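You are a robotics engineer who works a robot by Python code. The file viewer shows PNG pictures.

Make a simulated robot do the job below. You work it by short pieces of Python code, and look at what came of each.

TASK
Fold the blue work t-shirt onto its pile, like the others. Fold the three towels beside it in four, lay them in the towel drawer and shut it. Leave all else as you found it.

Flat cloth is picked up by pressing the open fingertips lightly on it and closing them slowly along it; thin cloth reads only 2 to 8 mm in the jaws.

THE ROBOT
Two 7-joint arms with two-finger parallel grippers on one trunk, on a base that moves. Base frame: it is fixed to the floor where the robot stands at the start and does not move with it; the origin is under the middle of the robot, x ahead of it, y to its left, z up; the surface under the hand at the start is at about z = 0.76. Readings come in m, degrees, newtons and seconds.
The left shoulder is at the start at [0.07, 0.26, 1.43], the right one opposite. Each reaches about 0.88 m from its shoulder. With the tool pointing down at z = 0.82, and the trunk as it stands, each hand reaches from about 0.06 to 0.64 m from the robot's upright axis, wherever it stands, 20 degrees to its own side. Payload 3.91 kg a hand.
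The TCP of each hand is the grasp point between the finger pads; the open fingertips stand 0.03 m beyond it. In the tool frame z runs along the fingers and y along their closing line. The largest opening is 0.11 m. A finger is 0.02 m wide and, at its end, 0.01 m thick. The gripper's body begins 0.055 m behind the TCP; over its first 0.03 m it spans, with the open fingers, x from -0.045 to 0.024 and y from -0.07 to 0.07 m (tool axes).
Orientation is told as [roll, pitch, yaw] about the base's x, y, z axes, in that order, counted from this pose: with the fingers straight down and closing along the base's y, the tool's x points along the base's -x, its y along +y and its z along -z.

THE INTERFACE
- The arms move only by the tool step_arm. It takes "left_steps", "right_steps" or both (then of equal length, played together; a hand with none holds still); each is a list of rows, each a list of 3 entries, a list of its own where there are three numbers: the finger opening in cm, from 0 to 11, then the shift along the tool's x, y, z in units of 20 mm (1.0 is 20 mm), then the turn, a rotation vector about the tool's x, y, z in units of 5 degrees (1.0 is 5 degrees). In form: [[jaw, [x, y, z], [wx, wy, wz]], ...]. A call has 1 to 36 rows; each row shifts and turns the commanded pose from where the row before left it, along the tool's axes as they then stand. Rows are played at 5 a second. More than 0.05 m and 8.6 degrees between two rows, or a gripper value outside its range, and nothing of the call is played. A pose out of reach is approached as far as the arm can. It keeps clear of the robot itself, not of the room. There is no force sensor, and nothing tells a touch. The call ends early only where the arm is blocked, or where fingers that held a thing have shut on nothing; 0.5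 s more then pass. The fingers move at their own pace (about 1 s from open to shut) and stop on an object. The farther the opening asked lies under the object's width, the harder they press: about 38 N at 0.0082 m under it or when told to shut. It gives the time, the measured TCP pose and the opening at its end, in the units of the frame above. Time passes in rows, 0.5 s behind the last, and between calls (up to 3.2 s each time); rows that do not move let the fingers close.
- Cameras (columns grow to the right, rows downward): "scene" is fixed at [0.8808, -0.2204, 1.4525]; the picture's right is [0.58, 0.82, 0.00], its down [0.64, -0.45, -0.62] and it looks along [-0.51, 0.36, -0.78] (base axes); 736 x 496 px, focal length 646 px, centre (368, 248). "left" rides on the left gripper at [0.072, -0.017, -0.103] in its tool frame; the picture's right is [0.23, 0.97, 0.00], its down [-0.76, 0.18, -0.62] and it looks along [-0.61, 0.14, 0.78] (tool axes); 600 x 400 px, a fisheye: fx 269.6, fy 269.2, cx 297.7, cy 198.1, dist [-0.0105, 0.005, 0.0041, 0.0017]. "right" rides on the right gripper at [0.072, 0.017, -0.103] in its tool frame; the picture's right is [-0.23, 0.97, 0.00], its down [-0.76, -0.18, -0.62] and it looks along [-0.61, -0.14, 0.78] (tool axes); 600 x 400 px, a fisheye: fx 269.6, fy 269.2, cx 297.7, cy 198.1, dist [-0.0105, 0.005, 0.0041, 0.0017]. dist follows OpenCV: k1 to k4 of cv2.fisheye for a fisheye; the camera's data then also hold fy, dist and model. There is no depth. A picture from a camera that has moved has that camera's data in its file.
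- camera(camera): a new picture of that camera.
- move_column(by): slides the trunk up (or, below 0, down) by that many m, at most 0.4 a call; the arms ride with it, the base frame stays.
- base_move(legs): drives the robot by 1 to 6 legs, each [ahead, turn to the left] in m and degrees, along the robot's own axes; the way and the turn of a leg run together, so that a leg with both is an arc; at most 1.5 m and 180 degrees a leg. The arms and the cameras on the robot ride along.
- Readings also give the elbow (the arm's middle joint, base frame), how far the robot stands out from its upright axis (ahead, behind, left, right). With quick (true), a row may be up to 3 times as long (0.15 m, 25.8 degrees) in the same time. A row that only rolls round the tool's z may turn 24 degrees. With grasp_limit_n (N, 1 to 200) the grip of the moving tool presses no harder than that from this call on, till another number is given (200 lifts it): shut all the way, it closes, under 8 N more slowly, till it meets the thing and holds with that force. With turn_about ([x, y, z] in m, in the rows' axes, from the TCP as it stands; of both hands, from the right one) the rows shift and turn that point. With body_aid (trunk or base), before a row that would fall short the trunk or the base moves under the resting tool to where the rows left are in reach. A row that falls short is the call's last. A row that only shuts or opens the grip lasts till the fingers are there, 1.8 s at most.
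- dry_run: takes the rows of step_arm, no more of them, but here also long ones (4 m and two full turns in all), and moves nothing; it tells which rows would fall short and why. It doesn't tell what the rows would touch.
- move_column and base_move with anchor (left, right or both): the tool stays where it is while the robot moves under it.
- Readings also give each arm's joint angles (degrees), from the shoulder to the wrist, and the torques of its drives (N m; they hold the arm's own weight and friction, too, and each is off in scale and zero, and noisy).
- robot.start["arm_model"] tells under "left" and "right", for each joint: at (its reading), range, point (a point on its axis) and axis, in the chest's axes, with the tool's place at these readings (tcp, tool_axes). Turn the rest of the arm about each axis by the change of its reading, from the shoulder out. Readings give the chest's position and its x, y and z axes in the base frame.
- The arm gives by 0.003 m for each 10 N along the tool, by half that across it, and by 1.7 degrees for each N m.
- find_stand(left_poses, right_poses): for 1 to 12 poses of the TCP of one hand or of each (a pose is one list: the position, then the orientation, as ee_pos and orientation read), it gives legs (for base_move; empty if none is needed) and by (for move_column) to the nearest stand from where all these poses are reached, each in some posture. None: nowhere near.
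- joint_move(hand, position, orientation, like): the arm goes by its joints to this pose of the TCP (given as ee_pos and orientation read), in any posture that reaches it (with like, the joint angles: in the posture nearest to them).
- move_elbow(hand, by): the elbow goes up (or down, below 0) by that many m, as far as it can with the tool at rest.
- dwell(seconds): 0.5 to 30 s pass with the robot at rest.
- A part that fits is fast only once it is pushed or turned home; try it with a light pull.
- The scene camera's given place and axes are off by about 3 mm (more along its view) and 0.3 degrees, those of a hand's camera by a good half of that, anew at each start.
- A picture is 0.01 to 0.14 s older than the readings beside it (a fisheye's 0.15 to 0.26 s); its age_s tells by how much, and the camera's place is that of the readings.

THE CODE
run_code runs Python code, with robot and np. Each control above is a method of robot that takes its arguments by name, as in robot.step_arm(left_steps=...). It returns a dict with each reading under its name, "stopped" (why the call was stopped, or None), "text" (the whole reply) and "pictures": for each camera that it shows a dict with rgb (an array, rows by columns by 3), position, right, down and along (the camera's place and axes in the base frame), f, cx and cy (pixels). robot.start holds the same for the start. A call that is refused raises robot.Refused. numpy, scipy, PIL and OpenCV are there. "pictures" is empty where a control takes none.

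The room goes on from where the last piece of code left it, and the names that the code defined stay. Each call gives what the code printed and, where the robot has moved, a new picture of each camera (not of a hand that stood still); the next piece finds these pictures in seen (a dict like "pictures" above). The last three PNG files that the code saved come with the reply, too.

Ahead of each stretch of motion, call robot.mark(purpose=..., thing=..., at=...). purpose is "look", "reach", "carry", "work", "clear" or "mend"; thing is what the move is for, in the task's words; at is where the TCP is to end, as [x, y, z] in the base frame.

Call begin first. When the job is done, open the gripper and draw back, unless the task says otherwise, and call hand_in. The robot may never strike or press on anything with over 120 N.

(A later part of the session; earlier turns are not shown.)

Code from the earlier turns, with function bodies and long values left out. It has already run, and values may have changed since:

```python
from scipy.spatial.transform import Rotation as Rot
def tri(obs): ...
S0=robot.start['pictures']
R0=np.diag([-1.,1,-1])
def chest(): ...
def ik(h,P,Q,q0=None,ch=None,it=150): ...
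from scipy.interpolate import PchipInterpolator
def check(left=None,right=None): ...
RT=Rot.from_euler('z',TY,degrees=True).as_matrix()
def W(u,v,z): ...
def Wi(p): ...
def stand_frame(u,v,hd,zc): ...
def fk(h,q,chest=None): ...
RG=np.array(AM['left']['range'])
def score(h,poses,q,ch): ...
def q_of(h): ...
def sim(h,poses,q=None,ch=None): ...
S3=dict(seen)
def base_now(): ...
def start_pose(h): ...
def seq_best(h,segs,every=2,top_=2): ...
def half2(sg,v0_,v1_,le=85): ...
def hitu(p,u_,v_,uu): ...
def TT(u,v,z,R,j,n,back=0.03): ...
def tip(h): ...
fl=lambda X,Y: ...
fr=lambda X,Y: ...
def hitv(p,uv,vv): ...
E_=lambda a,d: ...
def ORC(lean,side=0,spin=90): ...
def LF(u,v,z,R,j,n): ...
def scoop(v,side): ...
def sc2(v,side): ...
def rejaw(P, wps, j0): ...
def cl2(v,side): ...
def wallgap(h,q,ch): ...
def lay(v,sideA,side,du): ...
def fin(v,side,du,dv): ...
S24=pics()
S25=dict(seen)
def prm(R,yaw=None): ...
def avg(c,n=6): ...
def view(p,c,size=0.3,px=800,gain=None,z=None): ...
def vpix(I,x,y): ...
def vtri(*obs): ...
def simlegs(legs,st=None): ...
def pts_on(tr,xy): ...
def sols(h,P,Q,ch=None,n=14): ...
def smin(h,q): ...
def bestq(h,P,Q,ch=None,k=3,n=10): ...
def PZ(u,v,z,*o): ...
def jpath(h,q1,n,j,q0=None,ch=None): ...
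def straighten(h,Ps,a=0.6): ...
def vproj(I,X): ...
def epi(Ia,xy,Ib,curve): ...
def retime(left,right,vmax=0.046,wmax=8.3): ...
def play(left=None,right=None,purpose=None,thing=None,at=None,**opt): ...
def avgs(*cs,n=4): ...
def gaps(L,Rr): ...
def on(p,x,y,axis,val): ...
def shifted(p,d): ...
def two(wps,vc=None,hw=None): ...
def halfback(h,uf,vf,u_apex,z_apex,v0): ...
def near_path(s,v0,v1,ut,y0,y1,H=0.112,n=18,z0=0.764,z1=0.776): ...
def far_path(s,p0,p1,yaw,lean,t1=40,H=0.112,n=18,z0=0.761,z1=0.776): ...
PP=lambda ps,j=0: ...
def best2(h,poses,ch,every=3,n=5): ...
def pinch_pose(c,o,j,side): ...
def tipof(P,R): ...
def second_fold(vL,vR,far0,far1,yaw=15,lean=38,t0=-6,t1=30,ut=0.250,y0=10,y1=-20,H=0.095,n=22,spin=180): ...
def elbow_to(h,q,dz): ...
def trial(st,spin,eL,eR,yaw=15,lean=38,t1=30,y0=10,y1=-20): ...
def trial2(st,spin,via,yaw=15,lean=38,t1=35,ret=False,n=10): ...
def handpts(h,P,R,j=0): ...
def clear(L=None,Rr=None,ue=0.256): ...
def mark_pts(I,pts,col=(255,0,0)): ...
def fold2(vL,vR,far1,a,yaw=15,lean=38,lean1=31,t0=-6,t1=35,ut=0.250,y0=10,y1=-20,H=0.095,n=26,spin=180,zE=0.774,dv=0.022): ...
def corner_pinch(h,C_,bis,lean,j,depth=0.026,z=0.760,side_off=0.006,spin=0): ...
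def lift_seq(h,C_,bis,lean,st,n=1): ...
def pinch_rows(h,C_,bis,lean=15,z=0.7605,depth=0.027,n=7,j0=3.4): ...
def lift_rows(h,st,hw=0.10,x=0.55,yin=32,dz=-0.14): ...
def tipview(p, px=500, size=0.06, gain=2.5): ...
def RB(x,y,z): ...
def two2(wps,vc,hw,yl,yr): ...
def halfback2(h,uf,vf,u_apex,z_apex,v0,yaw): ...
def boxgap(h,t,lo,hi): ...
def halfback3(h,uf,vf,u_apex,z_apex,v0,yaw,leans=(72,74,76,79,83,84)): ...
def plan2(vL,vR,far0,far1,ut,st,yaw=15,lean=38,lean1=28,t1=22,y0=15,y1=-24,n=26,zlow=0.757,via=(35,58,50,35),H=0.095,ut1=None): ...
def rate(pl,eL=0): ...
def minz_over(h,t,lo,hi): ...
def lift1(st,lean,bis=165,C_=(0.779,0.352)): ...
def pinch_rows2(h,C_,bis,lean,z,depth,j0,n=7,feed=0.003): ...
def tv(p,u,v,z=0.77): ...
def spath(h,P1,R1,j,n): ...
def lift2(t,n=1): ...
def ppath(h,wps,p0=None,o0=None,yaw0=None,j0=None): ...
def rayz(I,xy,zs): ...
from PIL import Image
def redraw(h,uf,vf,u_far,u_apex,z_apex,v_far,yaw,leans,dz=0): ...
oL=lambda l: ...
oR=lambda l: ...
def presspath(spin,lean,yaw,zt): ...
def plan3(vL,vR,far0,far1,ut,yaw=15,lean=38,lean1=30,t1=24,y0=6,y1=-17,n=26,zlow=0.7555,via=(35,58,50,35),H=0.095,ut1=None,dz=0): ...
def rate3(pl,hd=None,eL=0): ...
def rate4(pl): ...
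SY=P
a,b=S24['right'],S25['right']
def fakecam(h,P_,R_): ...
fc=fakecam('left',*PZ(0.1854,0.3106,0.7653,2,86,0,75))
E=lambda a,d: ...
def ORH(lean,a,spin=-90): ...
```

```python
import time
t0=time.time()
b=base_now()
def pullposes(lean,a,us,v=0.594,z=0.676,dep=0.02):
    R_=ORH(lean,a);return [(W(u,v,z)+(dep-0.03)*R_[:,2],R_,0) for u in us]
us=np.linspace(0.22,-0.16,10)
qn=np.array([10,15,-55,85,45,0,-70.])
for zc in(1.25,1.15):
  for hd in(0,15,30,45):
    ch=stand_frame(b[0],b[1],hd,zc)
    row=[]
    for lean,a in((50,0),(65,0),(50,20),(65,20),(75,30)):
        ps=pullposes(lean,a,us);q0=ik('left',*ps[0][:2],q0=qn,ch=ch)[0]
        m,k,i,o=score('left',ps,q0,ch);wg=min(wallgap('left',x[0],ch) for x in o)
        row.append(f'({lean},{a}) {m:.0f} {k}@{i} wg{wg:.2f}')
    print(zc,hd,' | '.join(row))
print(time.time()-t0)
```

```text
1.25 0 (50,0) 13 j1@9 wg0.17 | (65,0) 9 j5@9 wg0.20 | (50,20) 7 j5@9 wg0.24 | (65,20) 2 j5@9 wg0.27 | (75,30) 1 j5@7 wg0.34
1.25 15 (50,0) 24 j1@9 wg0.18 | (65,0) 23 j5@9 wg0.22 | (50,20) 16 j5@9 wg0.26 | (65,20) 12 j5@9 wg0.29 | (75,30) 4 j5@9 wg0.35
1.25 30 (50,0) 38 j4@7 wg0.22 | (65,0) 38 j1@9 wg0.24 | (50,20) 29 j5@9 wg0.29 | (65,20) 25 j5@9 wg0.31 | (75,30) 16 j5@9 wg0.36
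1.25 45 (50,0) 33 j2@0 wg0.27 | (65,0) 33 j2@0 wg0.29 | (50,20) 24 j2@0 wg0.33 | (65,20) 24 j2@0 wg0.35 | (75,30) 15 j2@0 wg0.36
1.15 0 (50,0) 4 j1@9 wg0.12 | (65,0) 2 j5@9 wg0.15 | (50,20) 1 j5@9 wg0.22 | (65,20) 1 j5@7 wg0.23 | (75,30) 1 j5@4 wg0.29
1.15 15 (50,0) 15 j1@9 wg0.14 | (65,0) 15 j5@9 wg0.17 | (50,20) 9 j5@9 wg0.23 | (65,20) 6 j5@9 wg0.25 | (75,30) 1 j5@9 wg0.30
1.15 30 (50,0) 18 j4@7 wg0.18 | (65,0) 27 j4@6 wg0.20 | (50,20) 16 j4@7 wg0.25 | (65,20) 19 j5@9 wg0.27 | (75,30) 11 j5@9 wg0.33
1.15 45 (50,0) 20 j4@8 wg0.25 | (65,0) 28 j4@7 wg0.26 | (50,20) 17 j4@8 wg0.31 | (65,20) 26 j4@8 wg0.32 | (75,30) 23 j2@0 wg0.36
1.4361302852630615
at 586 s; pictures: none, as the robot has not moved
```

```python
L=ppath('left',[(0.155,0.14,0.80,(-26,80,0,-90),3.6,4),(0.135,0.38,0.76,(-12,73,0,-90),3.6,8),(0.135,0.56,0.718,(-2,68,0,-90),3.6,7),(0.165,0.594,0.699,(0,67,0,-90),3.6,5)])
sim('left',L);clear(L,None);print(boxgap('left',L,[0.215,-0.3,0.745],[0.47,0.2,0.80]))
if check(L,None): r=play(L,None,purpose='reach',thing='towel drawer')
PL=robot.camera(camera='left')['pictures']['left'];D0=PL
Image.fromarray(PL['rgb']).resize((1500,1000),Image.LANCZOS).save('a.png')
```

```text
left margin 3.7 j5 at 14 / 24 end [ -5.2  52.6 -88.   95.2  74.6 -12.  -41.3] elbow [-0.048  0.746  0.996] min elbow z 0.87
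left body-table 0.146 @ 0 finger-table 0.0766 @ 0
(np.float64(0.033), 0)
{'left_steps': (24, np.float64(0.0331), np.float64(2.3))}
every row is in reach
left err mm [ 1.3  0.3 -1.3]
left [0.1818, 0.5826, 0.7094] [67.1, 0.1, -94.4] w 0.0357 q [-16.1, 51.1, -69.2, 96.5, 64.2, -6.9, -44.8] elb [-0.088, 0.744, 0.997]
t 591.8 stopped None base [-0.132, 0.21, -4.0] chest [-0.1342, 0.2094, 1.2497]
at 592 s; pictures: scene, left, a.png
```

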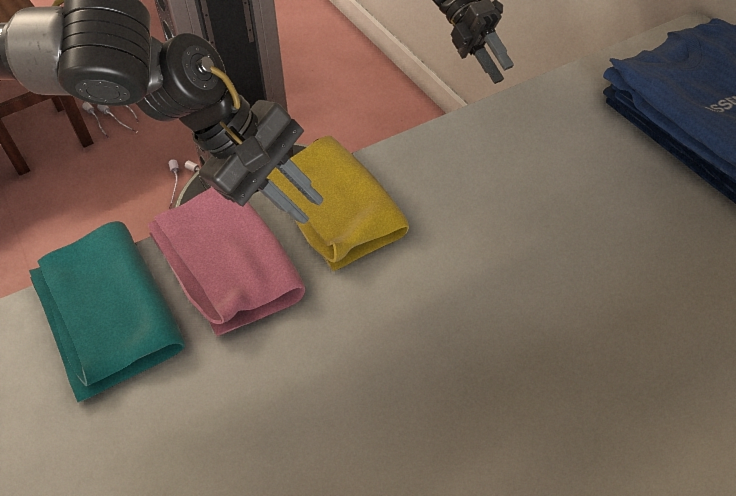

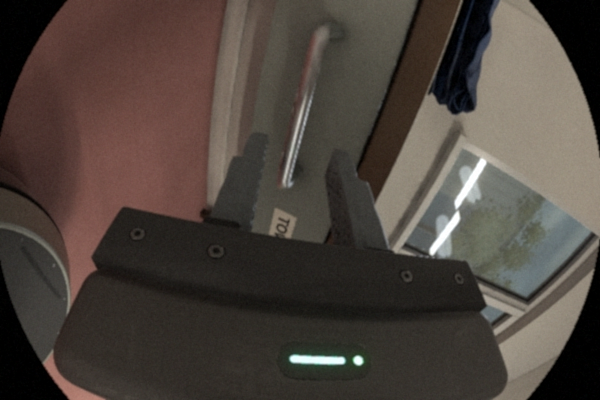

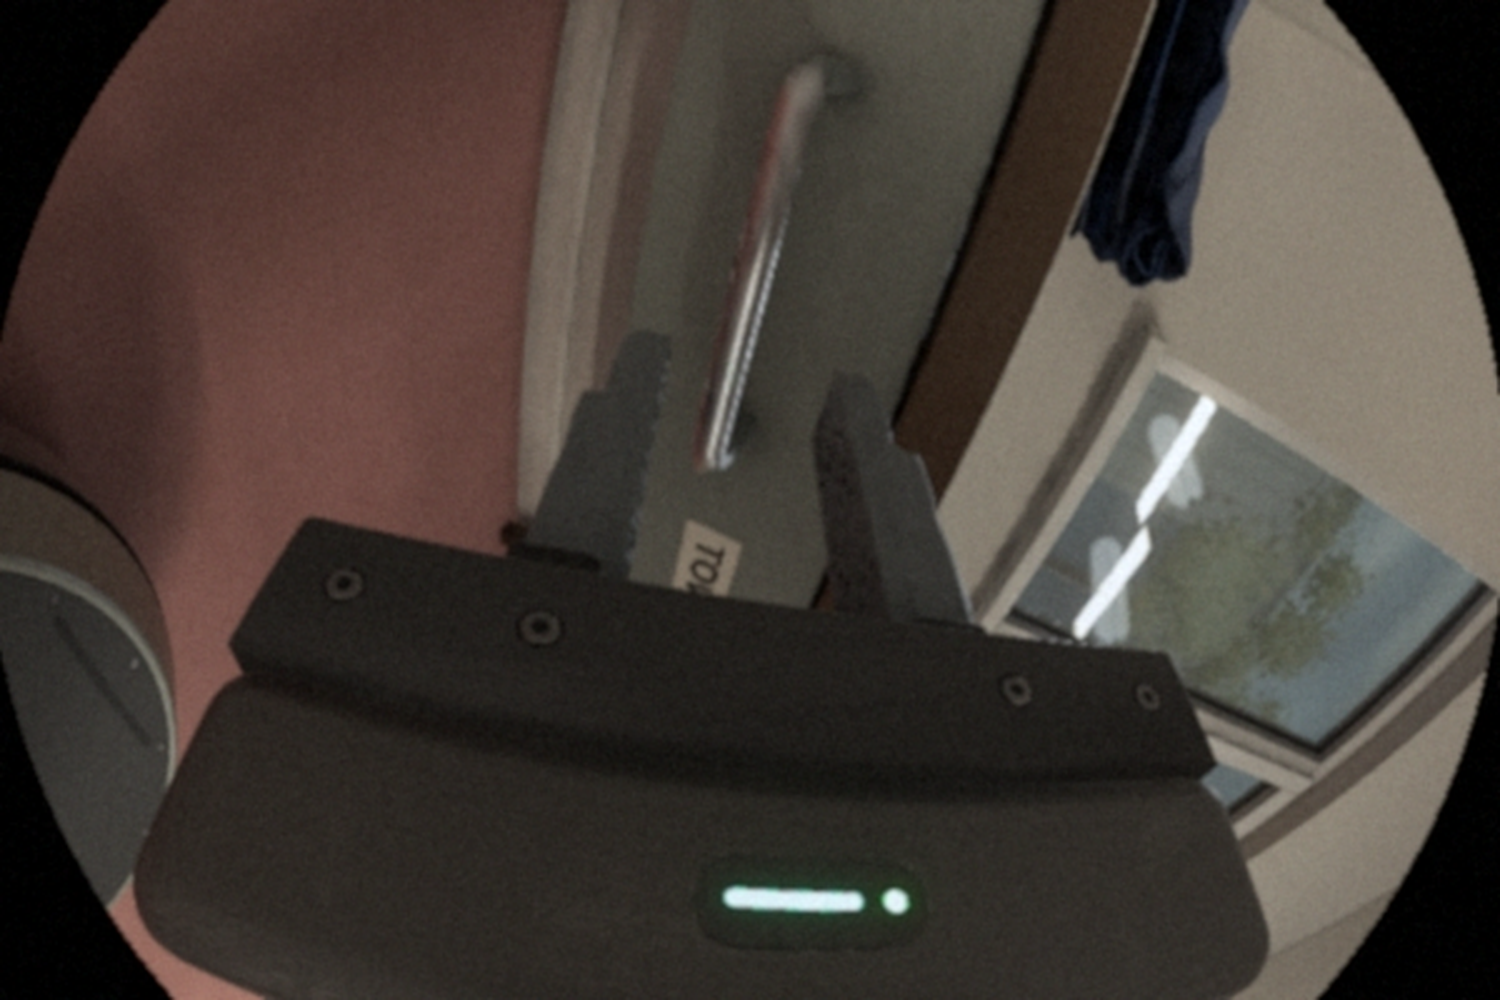

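```python
a,b=S24['right'],S25['right']
for nm,obs in (('baseL',[(a,755/1.5,180/1.5),(b,748/1.5,302/1.5),(D0,838/2.5,76/2.5)]),('baseR',[(b,779/1.5,143/1.5),(D0,737/2.5,430/2.5)]),('cornerL',[(a,797/1.5,210/1.5),(b,778/1.5,322/1.5),(D0,797/2.5,110/2.5)]),('cornerR',[(b,826/1.5,178/1.5),(D0,714/2.5,458/2.5)])):
    X,res=tri(obs);print(nm,Wi(X).round(4),np.round(res,4))
for u in(0.215,0.22,0.225):print(u,on(D0,765/2.5,230/2.5,0,u),on(D0,738/2.5,340/2.5,0,u),on(D0,722/2.5,420/2.5,0,u))
print('front top',on(D0,1000/2.5,160/2.5,0,0.258),on(D0,915/2.5,380/2.5,0,0.258),'bottom',on(D0,680/2.5,60/2.5,0,0.258),on(D0,640/2.5,300/2.5,0,0.258),'table top',on(D0,1120/2.5,90/2.5,0,0.256),on(D0,1000/2.5,380/2.5,0,0.256))
print('bar width',np.linalg.norm(on(D0,722/2.5,337/2.5,0,0.22)-on(D0,757/2.5,343/2.5,0,0.22)))
```

```text
baseL [0.2566 0.6637 0.675 ] [0.0008 0.0007 0.0005]
baseR [0.2573 0.5235 0.6739] [0.0003 0.0003]
cornerL [0.2208 0.6538 0.6785] [0.0012 0.0016 0.0024]
cornerR [0.2216 0.5307 0.6772] [0.0019 0.0019]
0.215 [0.215 0.617 0.678] [0.215 0.582 0.679] [0.215 0.553 0.68 ]
0.22 [0.22  0.616 0.677] [0.22  0.579 0.677] [0.22  0.55  0.679]
0.225 [0.225 0.614 0.675] [0.225 0.577 0.676] [0.225 0.546 0.677]
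front top [0.258 0.655 0.732] [0.258 0.573 0.731] bottom [0.258 0.657 0.619] [0.258 0.562 0.622] table top [0.256 0.691 0.758] [0.256 0.586 0.758]
bar width 0.01140175425099139
at 592 s; pictures: none, as the robot has not moved
```

```python
oH=(0,67,0,-90);UH,ZH,VH=0.2394,0.6682,0.594
L=ppath('left',[(0.205,VH,0.683,oH,3.4,3),(UH,VH,ZH,oH,3.4,4),(UH,VH,ZH,oH,0,3)])
Lp=ppath('left',[(UH-0.015,VH,ZH,oH,0,3),(UH-0.20,VH,ZH,oH,0,13)],p0=np.array([UH,VH,ZH]),o0=list(oH))
sim('left',L+Lp)
if check(L+Lp,None):
    r=play(L,None,purpose='reach',thing='towel drawer')
    print(r['left_gripper_width'],r['left_joint torques'])
    if not r['stopped'] and 0.006<r['left_gripper_width']<0.016:
        r=play(Lp,None,purpose='work',thing='towel drawer');print(r['left_gripper_width'],r['left_joint torques'],tip('left'))
P={c:robot.camera(camera=c)['pictures'][c] for c in('scene','left','right')}
Image.fromarray(P['scene']['rgb']).resize((1472,992),Image.LANCZOS).save('a.png')
```

```text
left margin 8.8 j5 at 25 / 26 end [-28.1  44.9 -71.3  84.7  75.2   5.1 -39.9] elbow [-0.156  0.718  0.99 ] min elbow z 0.971
{'left_steps': (26, np.float64(0.0212), np.float64(0.0))}
every row is in reach
left err mm [ 1.8 -0.2 -1.2]
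left [0.2565, 0.5767, 0.6787] [67.1, 0.0, -94.4] w 0.0118 q [-7.2, 46.7, -66.3, 86.5, 54.1, -8.4, -39.5] elb [-0.051, 0.721, 0.97]
t 594.7 stopped None base [-0.132, 0.21, -4.0] chest [-0.1342, 0.2092, 1.2497]
0.0118 [1.23, 10.27, 1.09, 4.45, 0.8, 0.32, -0.07]
left err mm [ 7.5  0.3 -1.3]
left [0.0628, 0.5918, 0.6786] [67.6, -0.1, -94.6] w 0.0118 q [-31.5, 43.5, -62.8, 84.9, 69.4, 8.8, -41.4] elb [-0.17, 0.714, 0.993]
t 598.4 stopped None base [-0.132, 0.21, -4.0] chest [-0.1332, 0.2089, 1.2505]
0.0118 [-13.62, 7.51, -5.11, 2.19, 0.36, -0.51, -0.17] [0.047  0.5946 0.6672]
at 598 s; pictures: scene, left, a.png
```

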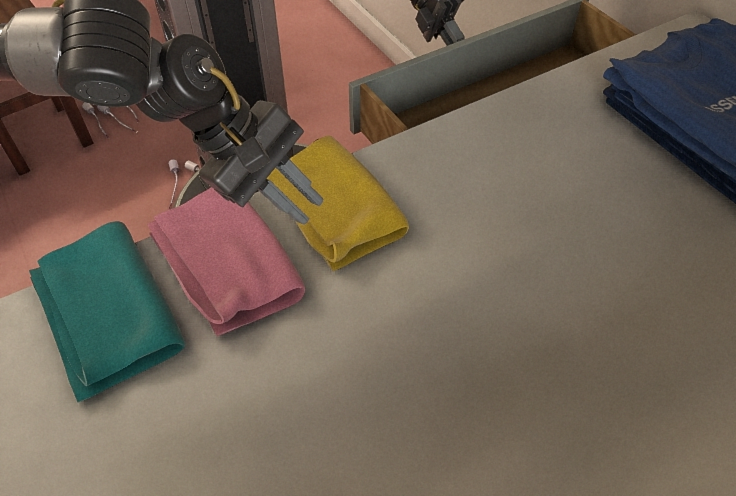

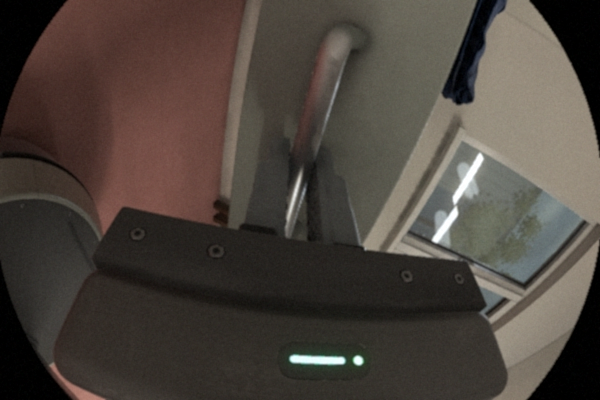

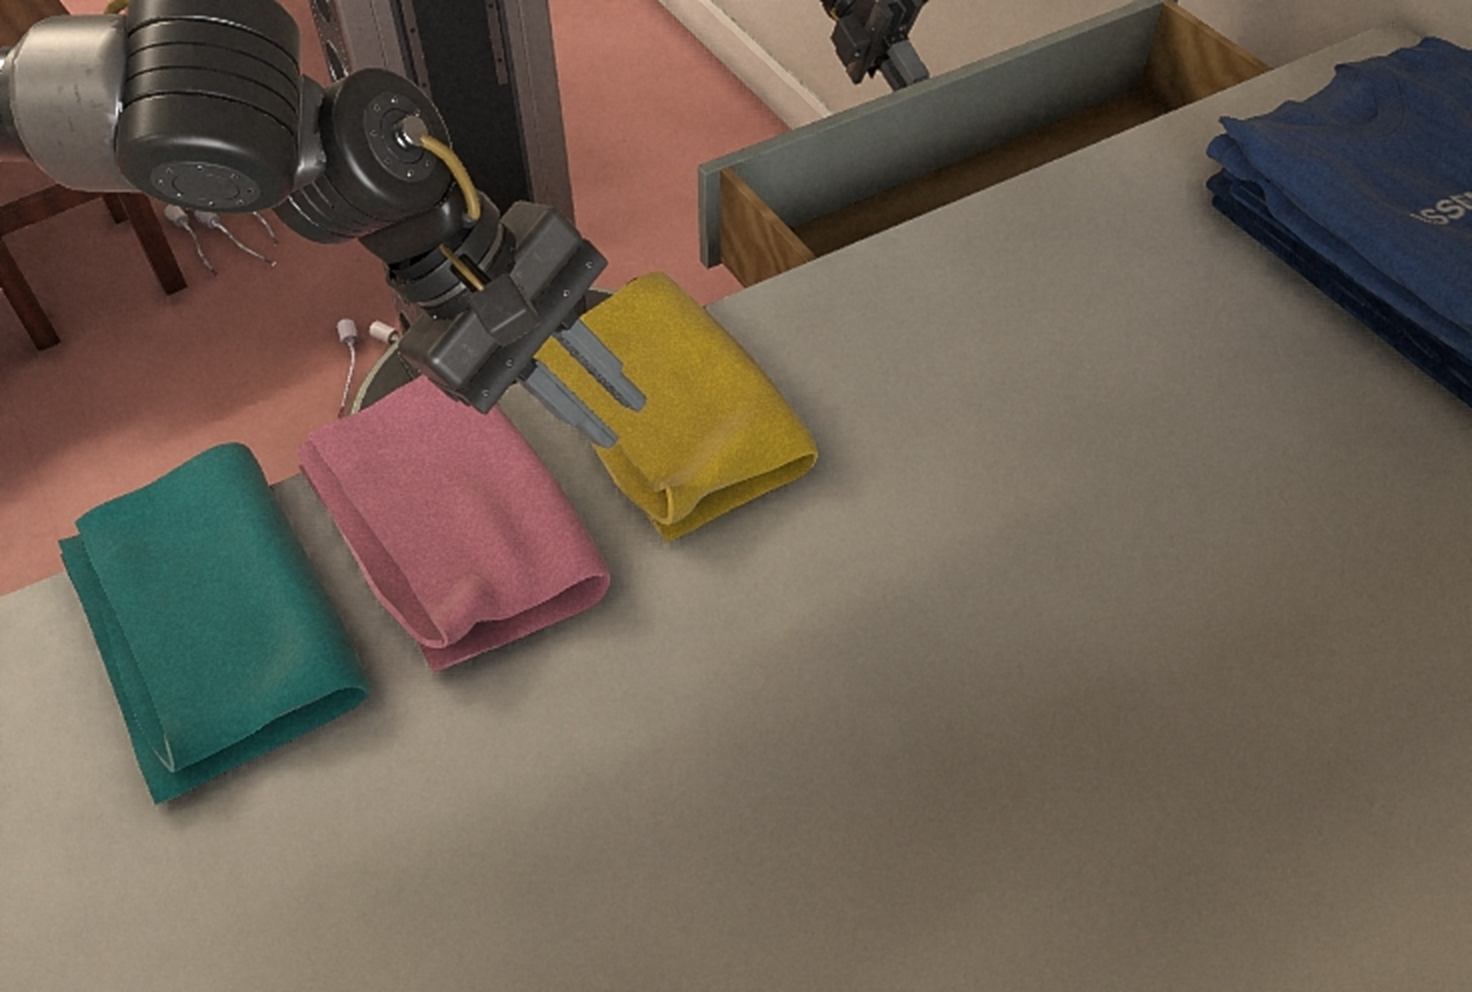

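```python
ps=P['scene'];D1=P
Image.fromarray(ps['rgb'][0:160,330:650]).resize((1600,800),Image.LANCZOS).save('a.png')
for nm,(x,y) in dict(front_out_R=(699,166),front_in_R=(709,175),front_in_L=(1168,0),side_R_out=(720,172),side_R_in=(733,168),side_R_out2=(803,262),side_R_in2=(814,258),sideL_in=(1163,6),sideL_in2=(1255,72),sideL_out2=(1268,67)).items():
    print(nm,on(ps,x/2,y/2,2,0.73),on(ps,x/2,y/2,2,0.72))
for nm,(x,y) in dict(floorR=(790,228),floorL=(1140,85),front_bot=(708,266),side_bot=(721,262)).items():
    print(nm,on(ps,x/2,y/2,0,0.083),on(ps,x/2,y/2,0,0.088))
print(on(P['left'],351/1,38,0,0.066),on(P['left'],340,45,2,0.676))
```

```text
front_out_R [0.066 0.305 0.73 ] [0.054 0.311 0.72 ]
front_in_R [0.081 0.306 0.73 ] [0.07  0.313 0.72 ]
front_in_L [0.078 0.853 0.73 ] [0.067 0.867 0.72 ]
side_R_out [0.083 0.317 0.73 ] [0.071 0.323 0.72 ]
side_R_in [0.084 0.33  0.73 ] [0.073 0.336 0.72 ]
side_R_out2 [0.221 0.315 0.73 ] [0.212 0.322 0.72 ]
side_R_in2 [0.221 0.326 0.73 ] [0.212 0.333 0.72 ]
sideL_in [0.084 0.841 0.73 ] [0.073 0.855 0.72 ]
sideL_in2 [0.217 0.837 0.73 ] [0.207 0.85  0.72 ]
sideL_out2 [0.217 0.853 0.73 ] [0.208 0.867 0.72 ]
floorR [0.083 0.394 0.633] [0.088 0.391 0.638]
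floorL [0.083 0.841 0.637] [0.088 0.835 0.642]
front_bot [0.083 0.302 0.627] [0.088 0.299 0.632]
side_bot [0.083 0.317 0.625] [0.088 0.314 0.63 ]
[0.066 0.664 0.673] [0.034 0.66  0.676]
at 598 s; pictures: a.png
```

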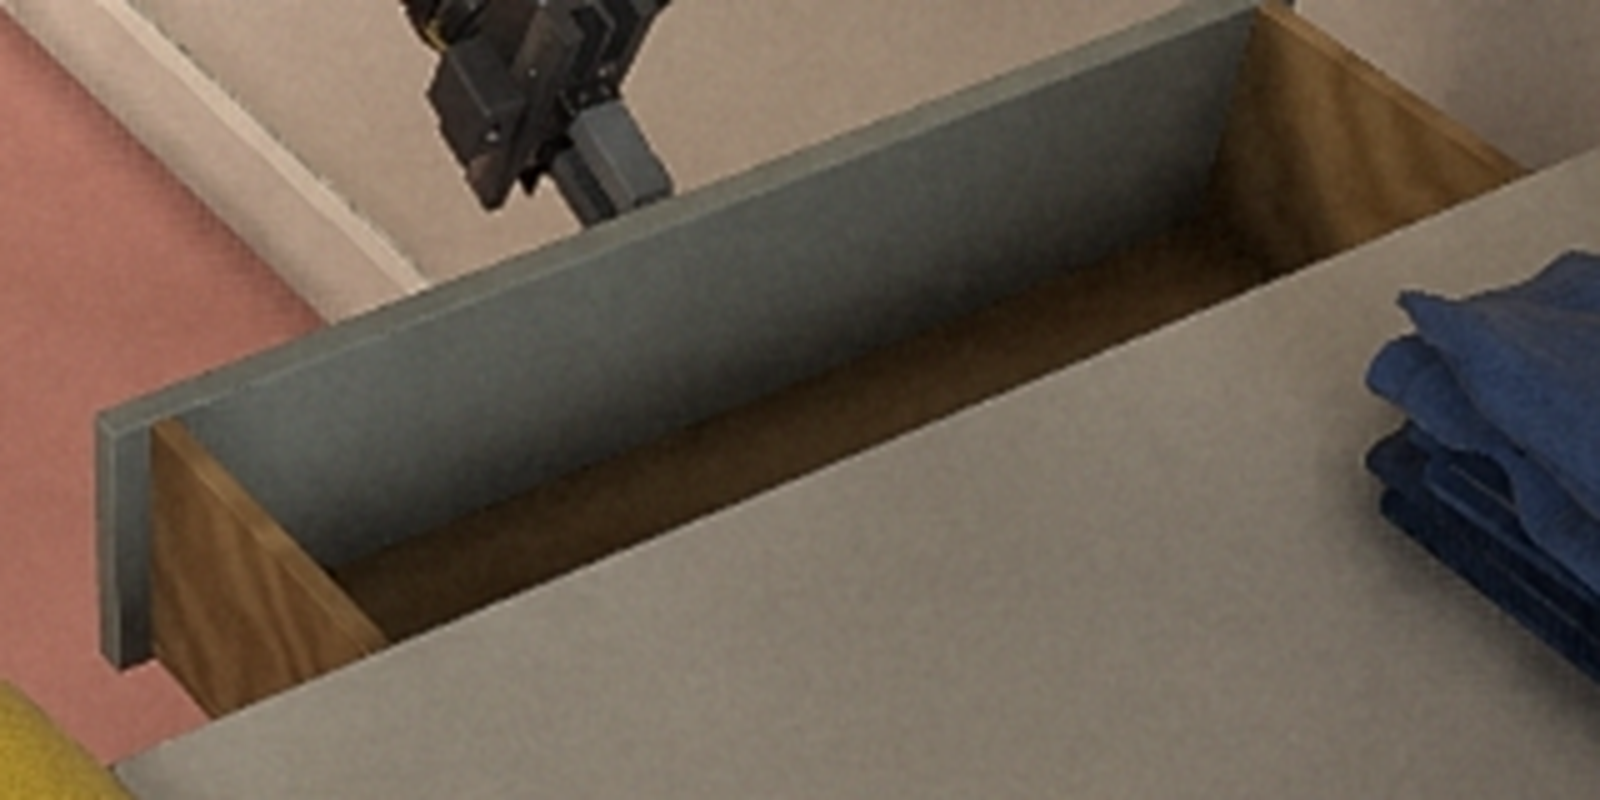

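```python
robot.mark(purpose='work',thing='towel drawer',at=[float(x) for x in PZ(UH-0.29,VH,ZH,*oH)[0]])
for tot in(0.228,0.248,0.266,0.282,0.297):
    Lp=ppath('left',[(UH-tot,VH,ZH,oH,0,3 if tot<0.23 else 2)])
    if tot==0.228 and not check(ppath('left',[(UH-0.30,VH,ZH,oH,0,6)]),None):break
    r=play(Lp,None)
    lag=tip('left')[0]-(UH-tot);print(tot,'lag',round(lag,4),r['left_gripper_width'],r['left_joint torques'][:3])
    if r['stopped'] or lag>0.0105:break
P={c:robot.camera(camera=c)['pictures'][c] for c in('scene','left','right')}
Image.fromarray(P['scene']['rgb']).resize((1472,992),Image.LANCZOS).save('a.png')
```

```text
{'left_steps': (6, np.float64(0.0167), np.float64(0.0))}
every row is in reach
left err mm [ 8.2  0.3 -1.3]
left [0.0355, 0.5939, 0.6786] [67.6, -0.1, -94.6] w 0.0118 q [-36.1, 41.8, -58.8, 83.7, 68.9, 13.0, -41.6] elb [-0.193, 0.707, 0.998]
t 599.5 stopped None base [-0.132, 0.21, -4.0] chest [-0.1329, 0.2091, 1.2496]
0.228 lag 0.0082 0.0118 [-16.4, 6.27, -6.59]
left err mm [ 7.4  0.4 -1.3]
left [0.0148, 0.5955, 0.6786] [67.7, -0.1, -94.6] w 0.0118 q [-38.1, 40.8, -58.6, 81.9, 70.5, 15.1, -40.5] elb [-0.204, 0.703, 1.001]
t 600.2 stopped None base [-0.132, 0.21, -4.0] chest [-0.1331, 0.2095, 1.2497]
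0.248 lag 0.0075 0.0118 [-16.76, 5.71, -6.98]
left err mm [ 7.7  0.5 -1.3]
left [-0.0029, 0.5969, 0.6786] [67.6, -0.1, -94.6] w 0.0118 q [-41.1, 39.1, -55.0, 80.6, 69.3, 18.5, -40.5] elb [-0.221, 0.696, 1.005]
t 601.1 stopped None base [-0.132, 0.21, -4.0] chest [-0.1331, 0.2094, 1.2502]
0.266 lag 0.0077 0.0118 [-17.63, 4.9, -6.7]
left err mm [ 8.   0.7 -1.3]
left [-0.0185, 0.5982, 0.6786] [67.6, -0.1, -94.6] w 0.0118 q [-42.5, 38.1, -54.7, 78.8, 70.4, 20.2, -39.4] elb [-0.229, 0.691, 1.007]
t 601.8 stopped None base [-0.132, 0.21, -4.0] chest [-0.1332, 0.2093, 1.2502]
0.282 lag 0.0081 0.0118 [-17.85, 5.24, -6.77]
left err mm [ 8.   0.7 -1.2]
left [-0.0335, 0.5993, 0.6787] [67.6, -0.1, -94.6] w 0.0118 q [-43.7, 37.0, -54.3, 76.9, 71.4, 22.0, -38.2] elb [-0.237, 0.686, 1.008]
t 602.5 stopped None base [-0.132, 0.21, -4.0] chest [-0.1332, 0.2092, 1.2502]
0.297 lag 0.008 0.0118 [-18.85, 5.75, -6.48]
at 602 s; pictures: scene, left, a.png
```

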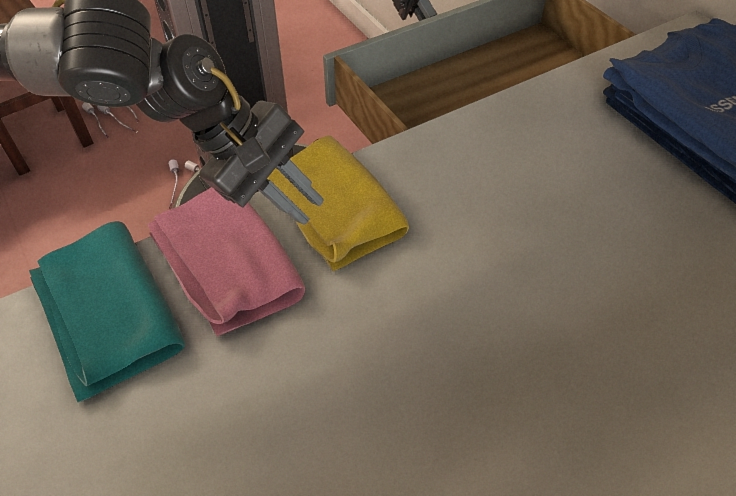

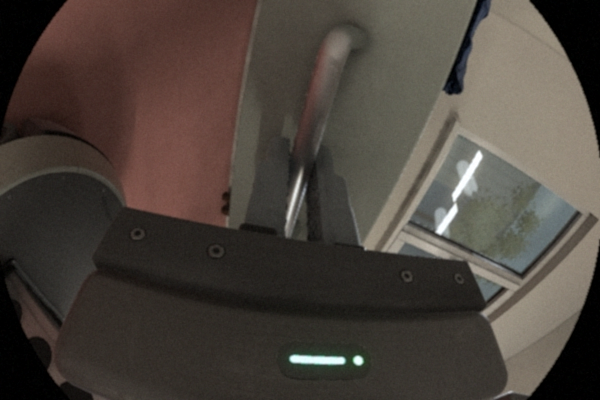

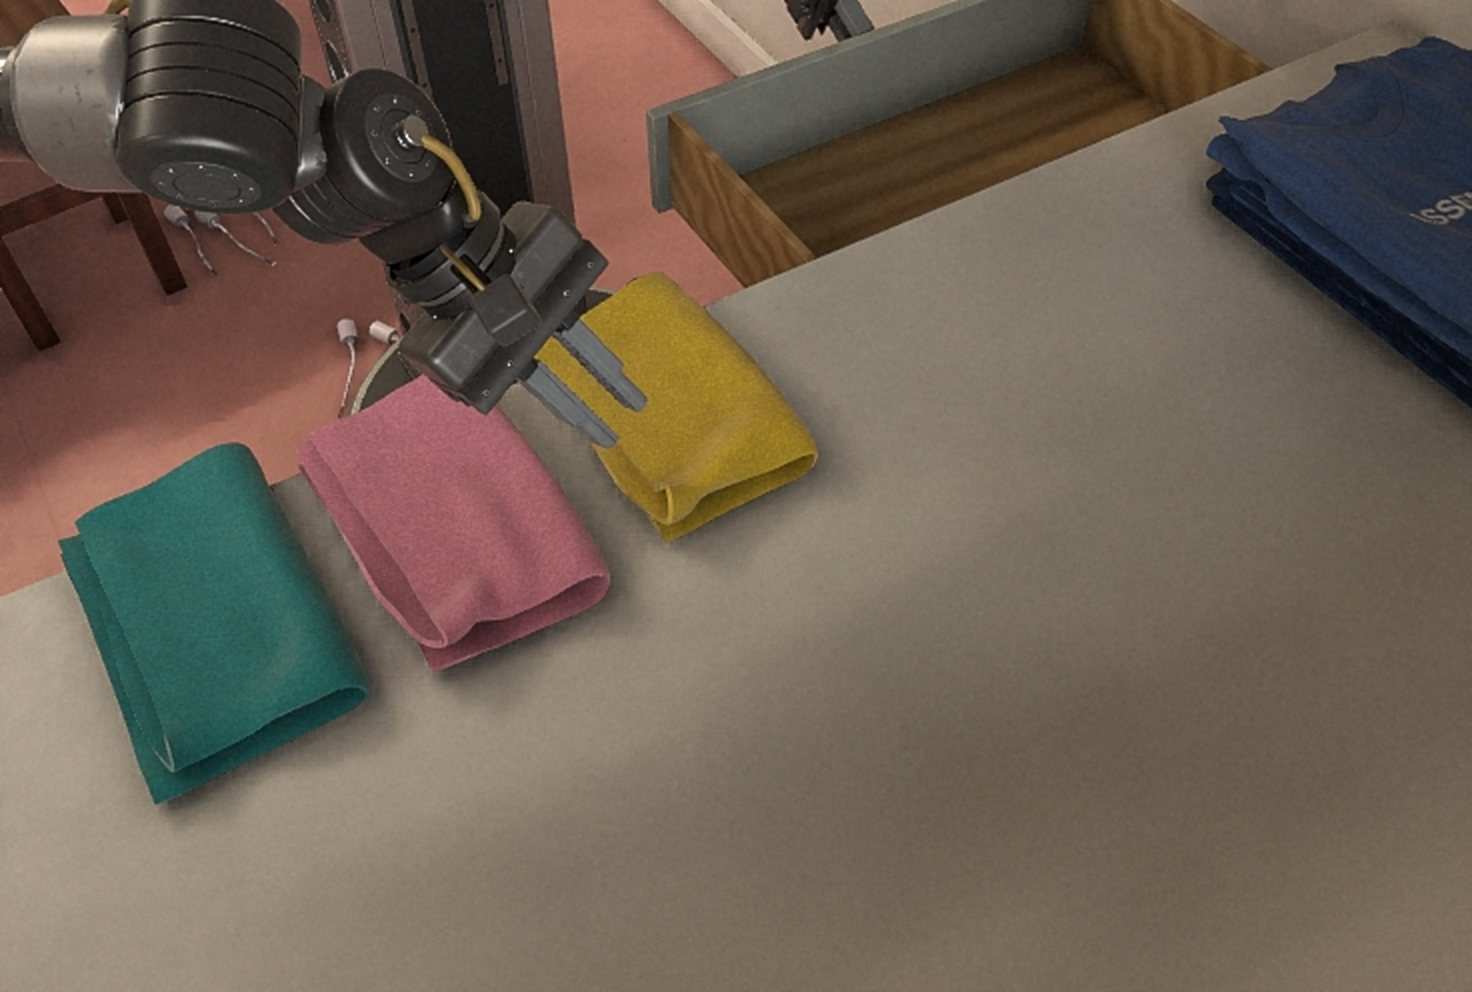

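```python
ps=P['scene'];D2=P
print(on(ps,646/2,111/2,2,0.73),on(ps,668/2,115/2,2,0.728),on(ps,745/2,175/2,0,-0.015),on(ps,1083/2,45/2,0,-0.015))
UF=-0.015
WALLS=[([UF-0.017,0.304,0.62],[UF,0.88,0.731]),([UF,0.316,0.62],[0.30,0.331,0.729]),([UF,0.838,0.62],[0.30,0.87,0.729]),([UF-0.06,0.515,0.668],[UF-0.017,0.672,0.684]),([UF,0.316,0.62],[0.3,0.87,0.636]),([0.256,-0.5,0.73],[1,0.97,0.76])]
def bdist(X,lo,hi):return np.linalg.norm(np.maximum(np.maximum(np.array(lo)-X,X-np.array(hi)),0),axis=-1)
def densehand(h,P_,R_,j):
    sg=-1 if h=='left' else 1;pts=[]
    for z in np.linspace(-0.055,-0.12,9):
        for x in(-0.045,-0.01,0.024):
            for y in np.linspace(-0.07,0.07,9):pts.append((x,y,z))
    for d in((0.022,0,0),(0,0.022,0),(0,-0.022,0),(0,0,0.022),(0,0,-0.022),(-0.03,0,0)): pts.append((0.072+d[0],sg*0.017+d[1],-0.11+d[2]))
    for z in np.arange(-0.13,-0.26,-0.015):
        for a in np.arange(0,6.28,0.785): pts.append((0.05*np.cos(a),0.05*np.sin(a),z))
    nb=len(pts)
    for s in(-1,1):
        for z in np.linspace(0.03,-0.05,7):
            for x in(-0.01,0.01):
                for t in(0,0.01 if z>0.008 else 0.016): pts.append((x,s*(j/200+t),z))
    return (np.array(pts)@R_.T+P_)@RT,nb
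def wallsgap(h,t):
    out=[]
    for P_,R_,j in t:
        X,nb=densehand(h,P_,R_,j);d=np.array([bdist(X,*w) for w in WALLS]);out.append((d[:,:nb].min(),d[:,:nb].min(1).argmin(),d[:,nb:].min(),d[:,nb:].min(1).argmin()))
    o=np.array(out);i=o[:,0].argmin();k=o[:,2].argmin();return f'body {o[i,0]:.3f} w{int(o[i,1])}@{i} finger {o[k,2]:.4f} w{int(o[k,3])}@{k}'
def armgap(h,q,ch):
    c,C=ch;p_,R_,pts,_=fk(h,q);e=Wi(C@pts[3]+c);w=Wi(C@pts[5]+c);X=e+np.linspace(0,1,12)[:,None]*(w-e)
    return min(bdist(X,*w_).min() for w_ in WALLS)-0.062
b=base_now()
def ev(ps_,hd,zc,q0=qn,uv=None):
    ch=stand_frame(*(uv or b[:2]),hd,zc);q=ik('left',*ps_[0][:2],q0=q0,ch=ch)[0]
    m,k,i,o=score('left',ps_,q,ch);return f'{m:.0f}{k}@{i} w{min(wallgap("left",x[0],ch) for x in o):.2f} a{min(armgap("left",x[0],ch) for x in o):.2f}'
def pickp(v,yaw):return [(*PZ(u,v,z,yaw,l,0,-90),0) for u,z,l in((0.19,0.768,86),(0.252,0.768,86),(0.245,0.83,70),(0.22,0.92,50),(0.19,0.98,35))]
def placep(v,yaw):return [(*PZ(u,v,z,yaw,l,0,-90),0) for u,z,l in((0.14,0.97,35),(0.13,0.83,35),(0.09,0.75,33),(0.08,0.70,30))]
for zc in(1.25,1.33):
  print('chest',zc)
  for nm,v in(('yellow',0.13),('pink',-0.045),('teal',-0.205)):
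    for yaw in(0,-15,-30):print(nm,yaw,[f'{hd}: '+ev(pickp(v,yaw),hd,zc) for hd in((0,-10) if v>0 else (-15,-25,-35,-45) if v>-0.1 else (-35,-45,-55))])
  for v in(0.42,0.585,0.75):
    for yaw in(0,-15,-30):print('place',v,yaw,[f'{hd}: '+ev(placep(v,yaw),hd,zc) for hd in(-15,0,15,30)])
```

```text
[-0.031  0.304  0.73 ] [-0.017  0.32   0.728] [-0.015  0.403  0.628] [-0.015  0.847  0.63 ]
chest 1.25
yellow 0 ['0: -32reach@4 w0.45 a0.07', '-10: -32reach@4 w0.47 a0.06']
yellow -15 ['0: -30reach@4 w0.45 a0.03', '-10: -30reach@4 w0.46 a0.03']
yellow -30 ['0: -29reach@4 w0.42 a0.01', '-10: -29reach@4 w0.41 a0.01']
pink 0 ['-15: -43reach@4 w0.48 a0.12', '-25: -43reach@4 w0.50 a0.12', '-35: -43reach@4 w0.54 a0.12', '-45: -43reach@4 w0.58 a0.13']
pink -15 ['-15: -37reach@4 w0.48 a0.12', '-25: -38reach@4 w0.50 a0.12', '-35: -38reach@4 w0.54 a0.11', '-45: -38reach@4 w0.58 a0.11']
pink -30 ['-15: -32reach@4 w0.48 a0.08', '-25: -33reach@4 w0.50 a0.08', '-35: -33reach@4 w0.54 a0.07', '-45: -34reach@4 w0.57 a0.07']
teal 0 ['-35: -37reach@0 w0.54 a0.15', '-45: -35reach@3 w0.58 a0.12', '-55: -47reach@4 w0.62 a0.12']
teal -15 ['-35: -25reach@0 w0.54 a0.14', '-45: -26reach@3 w0.58 a0.13', '-55: -41reach@4 w0.62 a0.14']
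teal -30 ['-35: -14reach@0 w0.54 a0.12', '-45: -18reach@4 w0.58 a0.13', '-55: -35reach@4 w0.62 a0.13']
place 0.42 0 ['-15: -35reach@0 w0.48 a0.10', '0: -27reach@0 w0.30 a0.10', '15: -17reach@0 w0.24 a0.10', '30: -8reach@0 w0.24 a0.10']
place 0.42 -15 ['-15: -34reach@0 w0.20 a0.10', '0: -27reach@0 w0.19 a0.10', '15: -17reach@0 w0.44 a0.10', '30: -11reach@3 w0.32 a0.12']
place 0.42 -30 ['-15: -32reach@0 w0.15 a0.10', '0: -27reach@0 w0.12 a0.10', '15: -18reach@0 w0.14 a0.10', '30: -7reach@0 w0.18 a0.10']
place 0.585 0 ['-15: -22reach@0 w0.21 a0.10', '0: -21reach@0 w0.08 a0.10', '15: -15reach@0 w0.08 a0.10', '30: -17reach@3 w0.17 a0.13']
place 0.585 -15 ['-15: -18reach@0 w0.20 a0.10', '0: -17reach@0 w0.07 a0.10', '15: -12reach@0 w0.07 a0.10', '30: 3j4@0 w0.08 a0.10']
place 0.585 -30 ['-15: -17reach@3 w0.14 a0.14', '0: -12reach@0 w0.07 a0.10', '15: -7reach@0 w0.06 a0.10', '30: 9j4@0 w0.08 a0.10']
place 0.75 0 ['-15: 1j5@0 w0.11 a0.10', '0: 8j4@0 w0.07 a0.10', '15: 12j4@0 w0.07 a0.10', '30: 16j5@0 w0.08 a0.10']
place 0.75 -15 ['-15: 1j5@0 w0.11 a0.10', '0: 14j4@0 w0.07 a0.10', '15: 18j4@0 w0.07 a0.10', '30: 18j5@0 w0.08 a0.10']
place 0.75 -30 ['-15: 1j5@0 w0.08 a0.10', '0: 20j4@0 w0.07 a0.10', '15: 24j4@0 w0.07 a0.10', '30: 16j5@0 w0.07 a0.10']
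chest 1.33
yellow 0 ['0: -23reach@4 w0.45 a0.10', '-10: -23reach@4 w0.47 a0.11']
yellow -15 ['0: -20reach@4 w0.45 a0.06', '-10: -20reach@4 w0.46 a0.06']
yellow -30 ['0: -18reach@4 w0.42 a0.02', '-10: -18reach@4 w0.41 a0.02']
pink 0 ['-15: -26reach@0 w0.48 a0.14', '-25: -34reach@4 w0.50 a0.16', '-35: -34reach@4 w0.54 a0.15', '-45: -34reach@4 w0.58 a0.15']
pink -15 ['-15: -27reach@4 w0.48 a0.15', '-25: -28reach@4 w0.50 a0.15', '-35: -28reach@4 w0.54 a0.15', '-45: -28reach@4 w0.58 a0.15']
pink -30 ['-15: -22reach@4 w0.48 a0.13', '-25: -23reach@4 w0.50 a0.13', '-35: -23reach@4 w0.54 a0.13', '-45: -23reach@4 w0.57 a0.13']
teal 0 ['-35: -29reach@0 w0.54 a0.16', '-45: -22reach@0 w0.58 a0.16', '-55: -34reach@0 w0.62 a0.16']
teal -15 ['-35: -23reach@0 w0.54 a0.14', '-45: -15reach@0 w0.58 a0.15', '-55: -23reach@0 w0.62 a0.16']
teal -30 ['-35: -17reach@0 w0.54 a0.13', '-45: -9reach@0 w0.58 a0.13', '-55: -25reach@4 w0.62 a0.12']
place 0.42 0 ['-15: -21reach@0 w0.48 a0.10', '0: -16reach@0 w0.45 a0.10', '15: -11reach@3 w0.24 a0.11', '30: 1j3@2 w0.21 a0.10']
place 0.42 -15 ['-15: -21reach@0 w0.29 a0.10', '0: -15reach@0 w0.22 a0.10', '15: -12reach@1 w0.44 a0.10', '30: -12reach@1 w0.27 a0.10']
place 0.42 -30 ['-15: -20reach@0 w0.15 a0.10', '0: -16reach@0 w0.11 a0.10', '15: -9reach@0 w0.15 a0.10', '30: 5j4@0 w0.16 a0.10']
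place 0.585 0 ['-15: -13reach@0 w0.25 a0.10', '0: -12reach@0 w0.08 a0.10', '15: -7reach@0 w0.07 a0.10', '30: 7j4@0 w0.10 a0.10']
place 0.585 -15 ['-15: -10reach@0 w0.11 a0.10', '0: -9reach@0 w0.07 a0.10', '15: 1j4@0 w0.07 a0.10', '30: 11j4@0 w0.10 a0.10']
place 0.585 -30 ['-15: 1j4@0 w0.11 a0.10', '0: 1j4@0 w0.07 a0.10', '15: 6j4@0 w0.07 a0.10', '30: 16j4@0 w0.10 a0.10']
place 0.75 0 ['-15: 2j5@0 w0.11 a0.10', '0: 14j4@0 w0.07 a0.10', '15: 18j4@0 w0.07 a0.10', '30: 28j5@0 w0.09 a0.10']
place 0.75 -15 ['-15: 2j5@0 w0.11 a0.10', '0: 20j4@0 w0.07 a0.10', '15: 24j4@0 w0.07 a0.10', '30: 29j5@0 w0.09 a0.10']
place 0.75 -30 ['-15: 6j5@0 w0.08 a0.10', '0: 26j4@0 w0.07 a0.10', '15: 30j4@0 w0.07 a0.10', '30: 25j5@0 w0.07 a0.10']
at 602 s; pictures: none, as the robot has not moved
```

```python
def PH(h,u,v,z,lean,a):
    R_=ORH(lean,a,-90 if h=='left' else 90);return (W(u,v,z)-0.03*R_[:,2],R_)
MIR=np.array([1,1,1,1,1,1,1.])
seeds={'left':[qn,np.array([-10,45,-65,90,55,0,-45.]),np.array([35,5,-80,80,20,-40,-60.])],'right':[np.array([-5,15,-45,90,25,5,-82.]),np.array([-10,45,-65,90,55,0,-45.]),np.array([35,5,-80,80,20,-40,-60.])]}
def ev2(h,ps_,hd,zc,uv=None):
    ch=stand_frame(*(uv or b[:2]),hd,zc);best_=None
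    for s in seeds[h]:
        o0=ik(h,*ps_[0][:2],q0=s,ch=ch,it=60)
        if o0[1]>0.003 or o0[2]>1:continue
        x=score(h,ps_,o0[0],ch)
        if best_ is None or x[0]>best_[0]:best_=x
    if best_ is None:return '--'
    m,k,i,o=best_;return f'{m:.0f}{k}@{i}'+(f' w{min(wallgap(h,x[0],ch) for x in o):.2f}' if h=='left' else '')+f' a{min(armgap(h,x[0],ch) for x in o):.2f}'
pickp=lambda h,v,a:[(*PH(h,u,v,z,l,a),0) for u,z,l in((0.19,0.768,86),(0.252,0.768,86),(0.24,0.84,75),(0.19,0.92,70))]
placep=lambda h,v,a:[(*PH(h,u,v,z,l,a),0) for u,z,l in((0.12,0.92,68),(0.11,0.82,48),(0.085,0.75,36),(0.08,0.70,30))]
for zc in(1.25,1.32):
  print('chest',zc)
  for nm,v,hds in(('yellow',0.13,(0,-15)),('pink',-0.045,(-25,-35,-45)),('teal',-0.205,(-50,-60,-70))):
    for a in(-10,-25):print('L',nm,a,[f'{hd}: '+ev2('left',pickp('left',v,a),hd,zc) for hd in hds])
  for nm,v,hds in(('pink',-0.045,(15,0,-15)),('teal',-0.205,(0,-15,-30))):
    for a in(10,25):print('R',nm,a,[f'{hd}: '+ev2('right',pickp('right',v,a),hd,zc) for hd in hds])
  for v in(0.42,0.585,0.75):
    for a in(-10,-25):print('L place',v,a,[f'{hd}: '+ev2('left',placep('left',v,a),hd,zc) for hd in(0,20,40,60,80)])
  for v in(0.42,0.585):
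    for a in(10,25):print('R place',v,a,[f'{hd}: '+ev2('right',placep('right',v,a),hd,zc) for hd in(50,65,80,95)])
```

```text
chest 1.25
L yellow -10 ['0: 0elbcol@3 w0.45 a0.04', '-15: -2elbcol@3 w0.48 a0.04']
L yellow -25 ['0: 13elbcol@3 w0.43 a0.01', '-15: 10j4@3 w0.43 a0.02']
L pink -10 ['-25: --', '-35: --', '-45: --']
L pink -25 ['-25: -1j2@3 w0.50 a0.09', '-35: -0j2@3 w0.54 a0.09', '-45: -4elbcol@3 w0.58 a0.08']
L teal -10 ['-50: --', '-60: --', '-70: --']
L teal -25 ['-50: --', '-60: --', '-70: -7reach@3 w0.69 a0.14']
R pink 10 ['15: -9reach@3 a0.16', '0: -8reach@3 a0.16', '-15: 2j4@3 a0.16']
R pink 25 ['15: -6reach@3 a0.14', '0: 1j4@3 a0.14', '-15: 6j4@3 a0.14']
R teal 10 ['0: 7j4@3 a0.16', '-15: 11j4@3 a0.16', '-30: 18j4@3 a0.16']
R teal 25 ['0: 16j4@3 a0.14', '-15: 19j4@3 a0.14', '-30: 27j4@3 a0.14']
L place 0.42 -10 ['0: --', '20: --', '40: 5j4@0 w0.23 a0.09', '60: 16j4@0 w0.28 a0.09', '80: 13j2@3 w0.35 a0.09']
L place 0.42 -25 ['0: --', '20: --', '40: 10j4@0 w0.19 a0.08', '60: 23j4@0 w0.25 a0.08', '80: 11j2@3 w0.33 a0.08']
L place 0.585 -10 ['0: 2j4@0 w0.09 a0.09', '20: 5j4@0 w0.11 a0.09', '40: 15j4@0 w0.16 a0.09', '60: 30j4@0 w0.23 a0.09', '80: 12j2@3 w0.26 a0.09']
L place 0.585 -25 ['0: 11j4@0 w0.07 a0.08', '20: 13j4@0 w0.09 a0.08', '40: 24j4@0 w0.15 a0.08', '60: 34j2@3 w0.20 a0.08', '80: 4j2@3 w0.22 a0.08']
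L place 0.75 -10 ['0: 2j5@0 w0.07 a0.09', '20: 27j4@0 w0.08 a0.09', '40: 37j4@0 w0.10 a0.09', '60: 34j2@3 w0.11 a0.09', '80: -7reach@3 w0.12 a0.10']
L place 0.75 -25 ['0: 6j5@0 w0.06 a0.08', '20: 38j4@0 w0.05 a0.08', '40: 40j5@3 w0.06 a0.08', '60: 8j4@3 w0.07 a0.08', '80: -16reach@3 w0.07 a0.11']
R place 0.42 10 ['50: --', '65: --', '80: --', '95: --']
R place 0.42 25 ['50: -13elbcol@0 a0.08', '65: -14elbcol@0 a0.08', '80: -14elbcol@0 a0.08', '95: --']
R place 0.585 10 ['50: --', '65: --', '80: --', '95: --']
R place 0.585 25 ['50: --', '65: --', '80: --', '95: --']
chest 1.32
L yellow -10 ['0: 1j5@3 w0.45 a0.07', '-15: 1j5@0 w0.47 a0.07']
L yellow -25 ['0: 15elbcol@0 w0.43 a0.03', '-15: 14j5@3 w0.42 a0.03']
L pink -10 ['-25: --', '-35: --', '-45: --']
L pink -25 ['-25: --', '-35: --', '-45: -4j2@0 w0.58 a0.14']
L teal -10 ['-50: --', '-60: --', '-70: --']
L teal -25 ['-50: --', '-60: -13reach@3 w0.64 a0.14', '-70: --']
R pink 10 ['15: 9j4@3 a0.16', '0: 10j4@3 a0.16', '-15: 14j4@3 a0.16']
R pink 25 ['15: 12j1@3 a0.14', '0: 14j4@3 a0.14', '-15: 18j4@3 a0.14']
R teal 10 ['0: 17j5@0 a0.16', '-15: 23j4@3 a0.16', '-30: 29j4@3 a0.16']
R teal 25 ['0: 22j5@0 a0.14', '-15: 30j4@3 a0.14', '-30: 38j4@3 a0.14']
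L place 0.42 -10 ['0: 7j4@0 w0.21 a0.09', '20: 10j4@0 w0.24 a0.09', '40: 17j4@0 w0.24 a0.09', '60: 27j4@0 w0.33 a0.09', '80: 12j2@3 w0.39 a0.09']
L place 0.42 -25 ['0: 10j4@0 w0.15 a0.08', '20: 13j4@0 w0.17 a0.08', '40: 21j4@0 w0.23 a0.08', '60: 28j2@3 w0.29 a0.08', '80: 7j2@3 w0.35 a0.08']
L place 0.585 -10 ['0: 16j4@0 w0.10 a0.09', '20: 17j4@0 w0.11 a0.09', '40: 25j4@0 w0.19 a0.09', '60: 33j2@3 w0.24 a0.09', '80: 7j2@3 w0.26 a0.10']
L place 0.585 -25 ['0: 23j4@0 w0.08 a0.08', '20: 24j4@0 w0.10 a0.08', '40: 34j4@0 w0.17 a0.08', '60: 28j2@3 w0.20 a0.08', '80: -6j2@3 w0.22 a0.08']
L place 0.75 -10 ['0: 10j5@0 w0.08 a0.09', '20: 38j4@0 w0.09 a0.09', '40: 47j4@0 w0.11 a0.09', '60: 20j4@3 w0.12 a0.09', '80: -12reach@3 w0.12 a0.12']
L place 0.75 -25 ['0: 12j5@0 w0.07 a0.08', '20: 48j4@0 w0.06 a0.08', '40: 33j4@3 w0.06 a0.08', '60: -8reach@3 w0.07 a0.09', '80: --']
R place 0.42 10 ['50: --', '65: --', '80: --', '95: --']
R place 0.42 25 ['50: -7elbcol@0 a0.08', '65: -9elbcol@0 a0.08', '80: -11elbcol@0 a0.08', '95: -14elbcol@0 a0.08']
R place 0.585 10 ['50: --', '65: --', '80: --', '95: --']
R place 0.585 25 ['50: --', '65: --', '80: --', '95: --']
at 602 s; pictures: none, as the robot has not moved
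```

```python
def hprm(h,R_):
    z=RT.T@R_[:,2];a=np.degrees(np.arcsin(z[1]));l=np.degrees(np.arctan2(z[0],-z[2]));return l,a
def hpath(h,wps,x0=None):
    """wps: (u,v,z,lean,a,jaw,rows)"""
    if x0 is None:
        P_,R_=start_pose(h);x0=np.r_[tipof(P_,R_),hprm(h,R_)]
    X=[np.array(x0,float)]+[np.array(w[:5],float) for w in wps]
    T_=np.cumsum([0]+[w[6] for w in wps]).astype(float);ts=np.arange(1,T_[-1]+1)
    Y=PchipInterpolator(T_,np.array(X))(ts) if len(T_)>2 else X[0]+np.outer(ts/T_[-1],X[1]-X[0])
    J=[w[5] for w in wps for _ in range(w[6])]
    return [(*PH(h,*y),j) for y,j in zip(Y,J)]
def simw(h,t,q=None,ch=None):
    ch=ch if ch is not None else chest();m,k,i,o=score(h,t,q_of(h) if q is None else q,ch)
    print(h,f'{m:.1f} {k}@{i}/{len(t)} wall {min(wallgap(h,x[0],ch) for x in o):.3f} arm {min(armgap(h,x[0],ch) for x in o):.3f}',wallsgap(h,t),o[-1][0].round());return o[-1][0]
t=tip('left');print(t,hprm('left',start_pose('left')[1]))
L1=hpath('left',[(t[0],VH,ZH,67,0,3.4,3),(t[0]-0.04,VH,ZH+0.018,66,0,3.4,4),(t[0]-0.045,VH-0.01,0.735,64,-5,6.5,4)])
q1=simw('left',L1)
ch2=stand_frame(b[0],b[1],b[2],1.32)
x0=[t[0]-0.045,VH-0.01,0.805,64,-5]
L2=hpath('left',[(0.02,0.42,0.845,70,-15,6.5,7),(0.13,0.22,0.83,80,-22,6.5,8),(0.165,0.15,0.775,86,-22,6.5,5),(0.195,0.143,0.768,86,-22,6.5,3)],x0)
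q2=simw('left',L2,q1,ch2)
L3=hpath('left',[(0.2505,0.128,0.768,86,-22,6.5,5)],[0.195,0.143,0.768,86,-22]);q3=simw('left',L3,q2,ch2)
L4=hpath('left',[(0.245,0.13,0.82,80,-22,0,4),(0.21,0.17,0.90,72,-22,0,6),(0.14,0.33,0.93,68,-22,0,8),(0.12,0.62,0.92,64,-22,0,10),(0.12,0.755,0.885,58,-22,0,7),(0.11,0.755,0.81,46,-22,0,6),(0.085,0.755,0.75,36,-22,0,5),(0.08,0.755,0.70,30,-22,0,5)],[0.2505,0.128,0.768,86,-22]);q4=simw('left',L4,q3,ch2)
for (x,y) in((88,147),(22,172),(125,90),(60,108),(88,106),(174,108)):print(on(ps,x,y,2,0))
```

```text
[-0.0496  0.595   0.6673] (np.float64(67.0), np.float64(1.7560881936808758e-16))
left 9.0 j5@8/11 wall 0.195 arm 0.128 body 0.056 w3@2 finger 0.0000 w3@0 [-53.  47. -59.  94.  75.  21. -45.]
left 4.4 wrcol@11/23 wall 0.189 arm 0.027 body 0.035 w0@22 finger 0.0595 w5@22 [-11.  -0. -65.  68.  47.  22. -76.]
left 11.4 elbcol@2/5 wall 0.451 arm 0.029 body 0.034 w0@0 finger 0.0040 w5@4 [ -5.  -3. -63.  62.  44.  20. -75.]
left 5.8 j4@19/51 wall 0.070 arm 0.054 body 0.000 w0@50 finger 0.0111 w5@0 [-15.  71. -61.  74.  13.  24. -10.]
[-0.923 -0.131  0.   ]
[-0.917 -0.342  0.   ]
[-1.149  0.066  0.   ]
[-1.169 -0.158  0.   ]
[-1.13  -0.072  0.   ]
[-0.966  0.18   0.   ]
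at 602 s; pictures: none, as the robot has not moved
```

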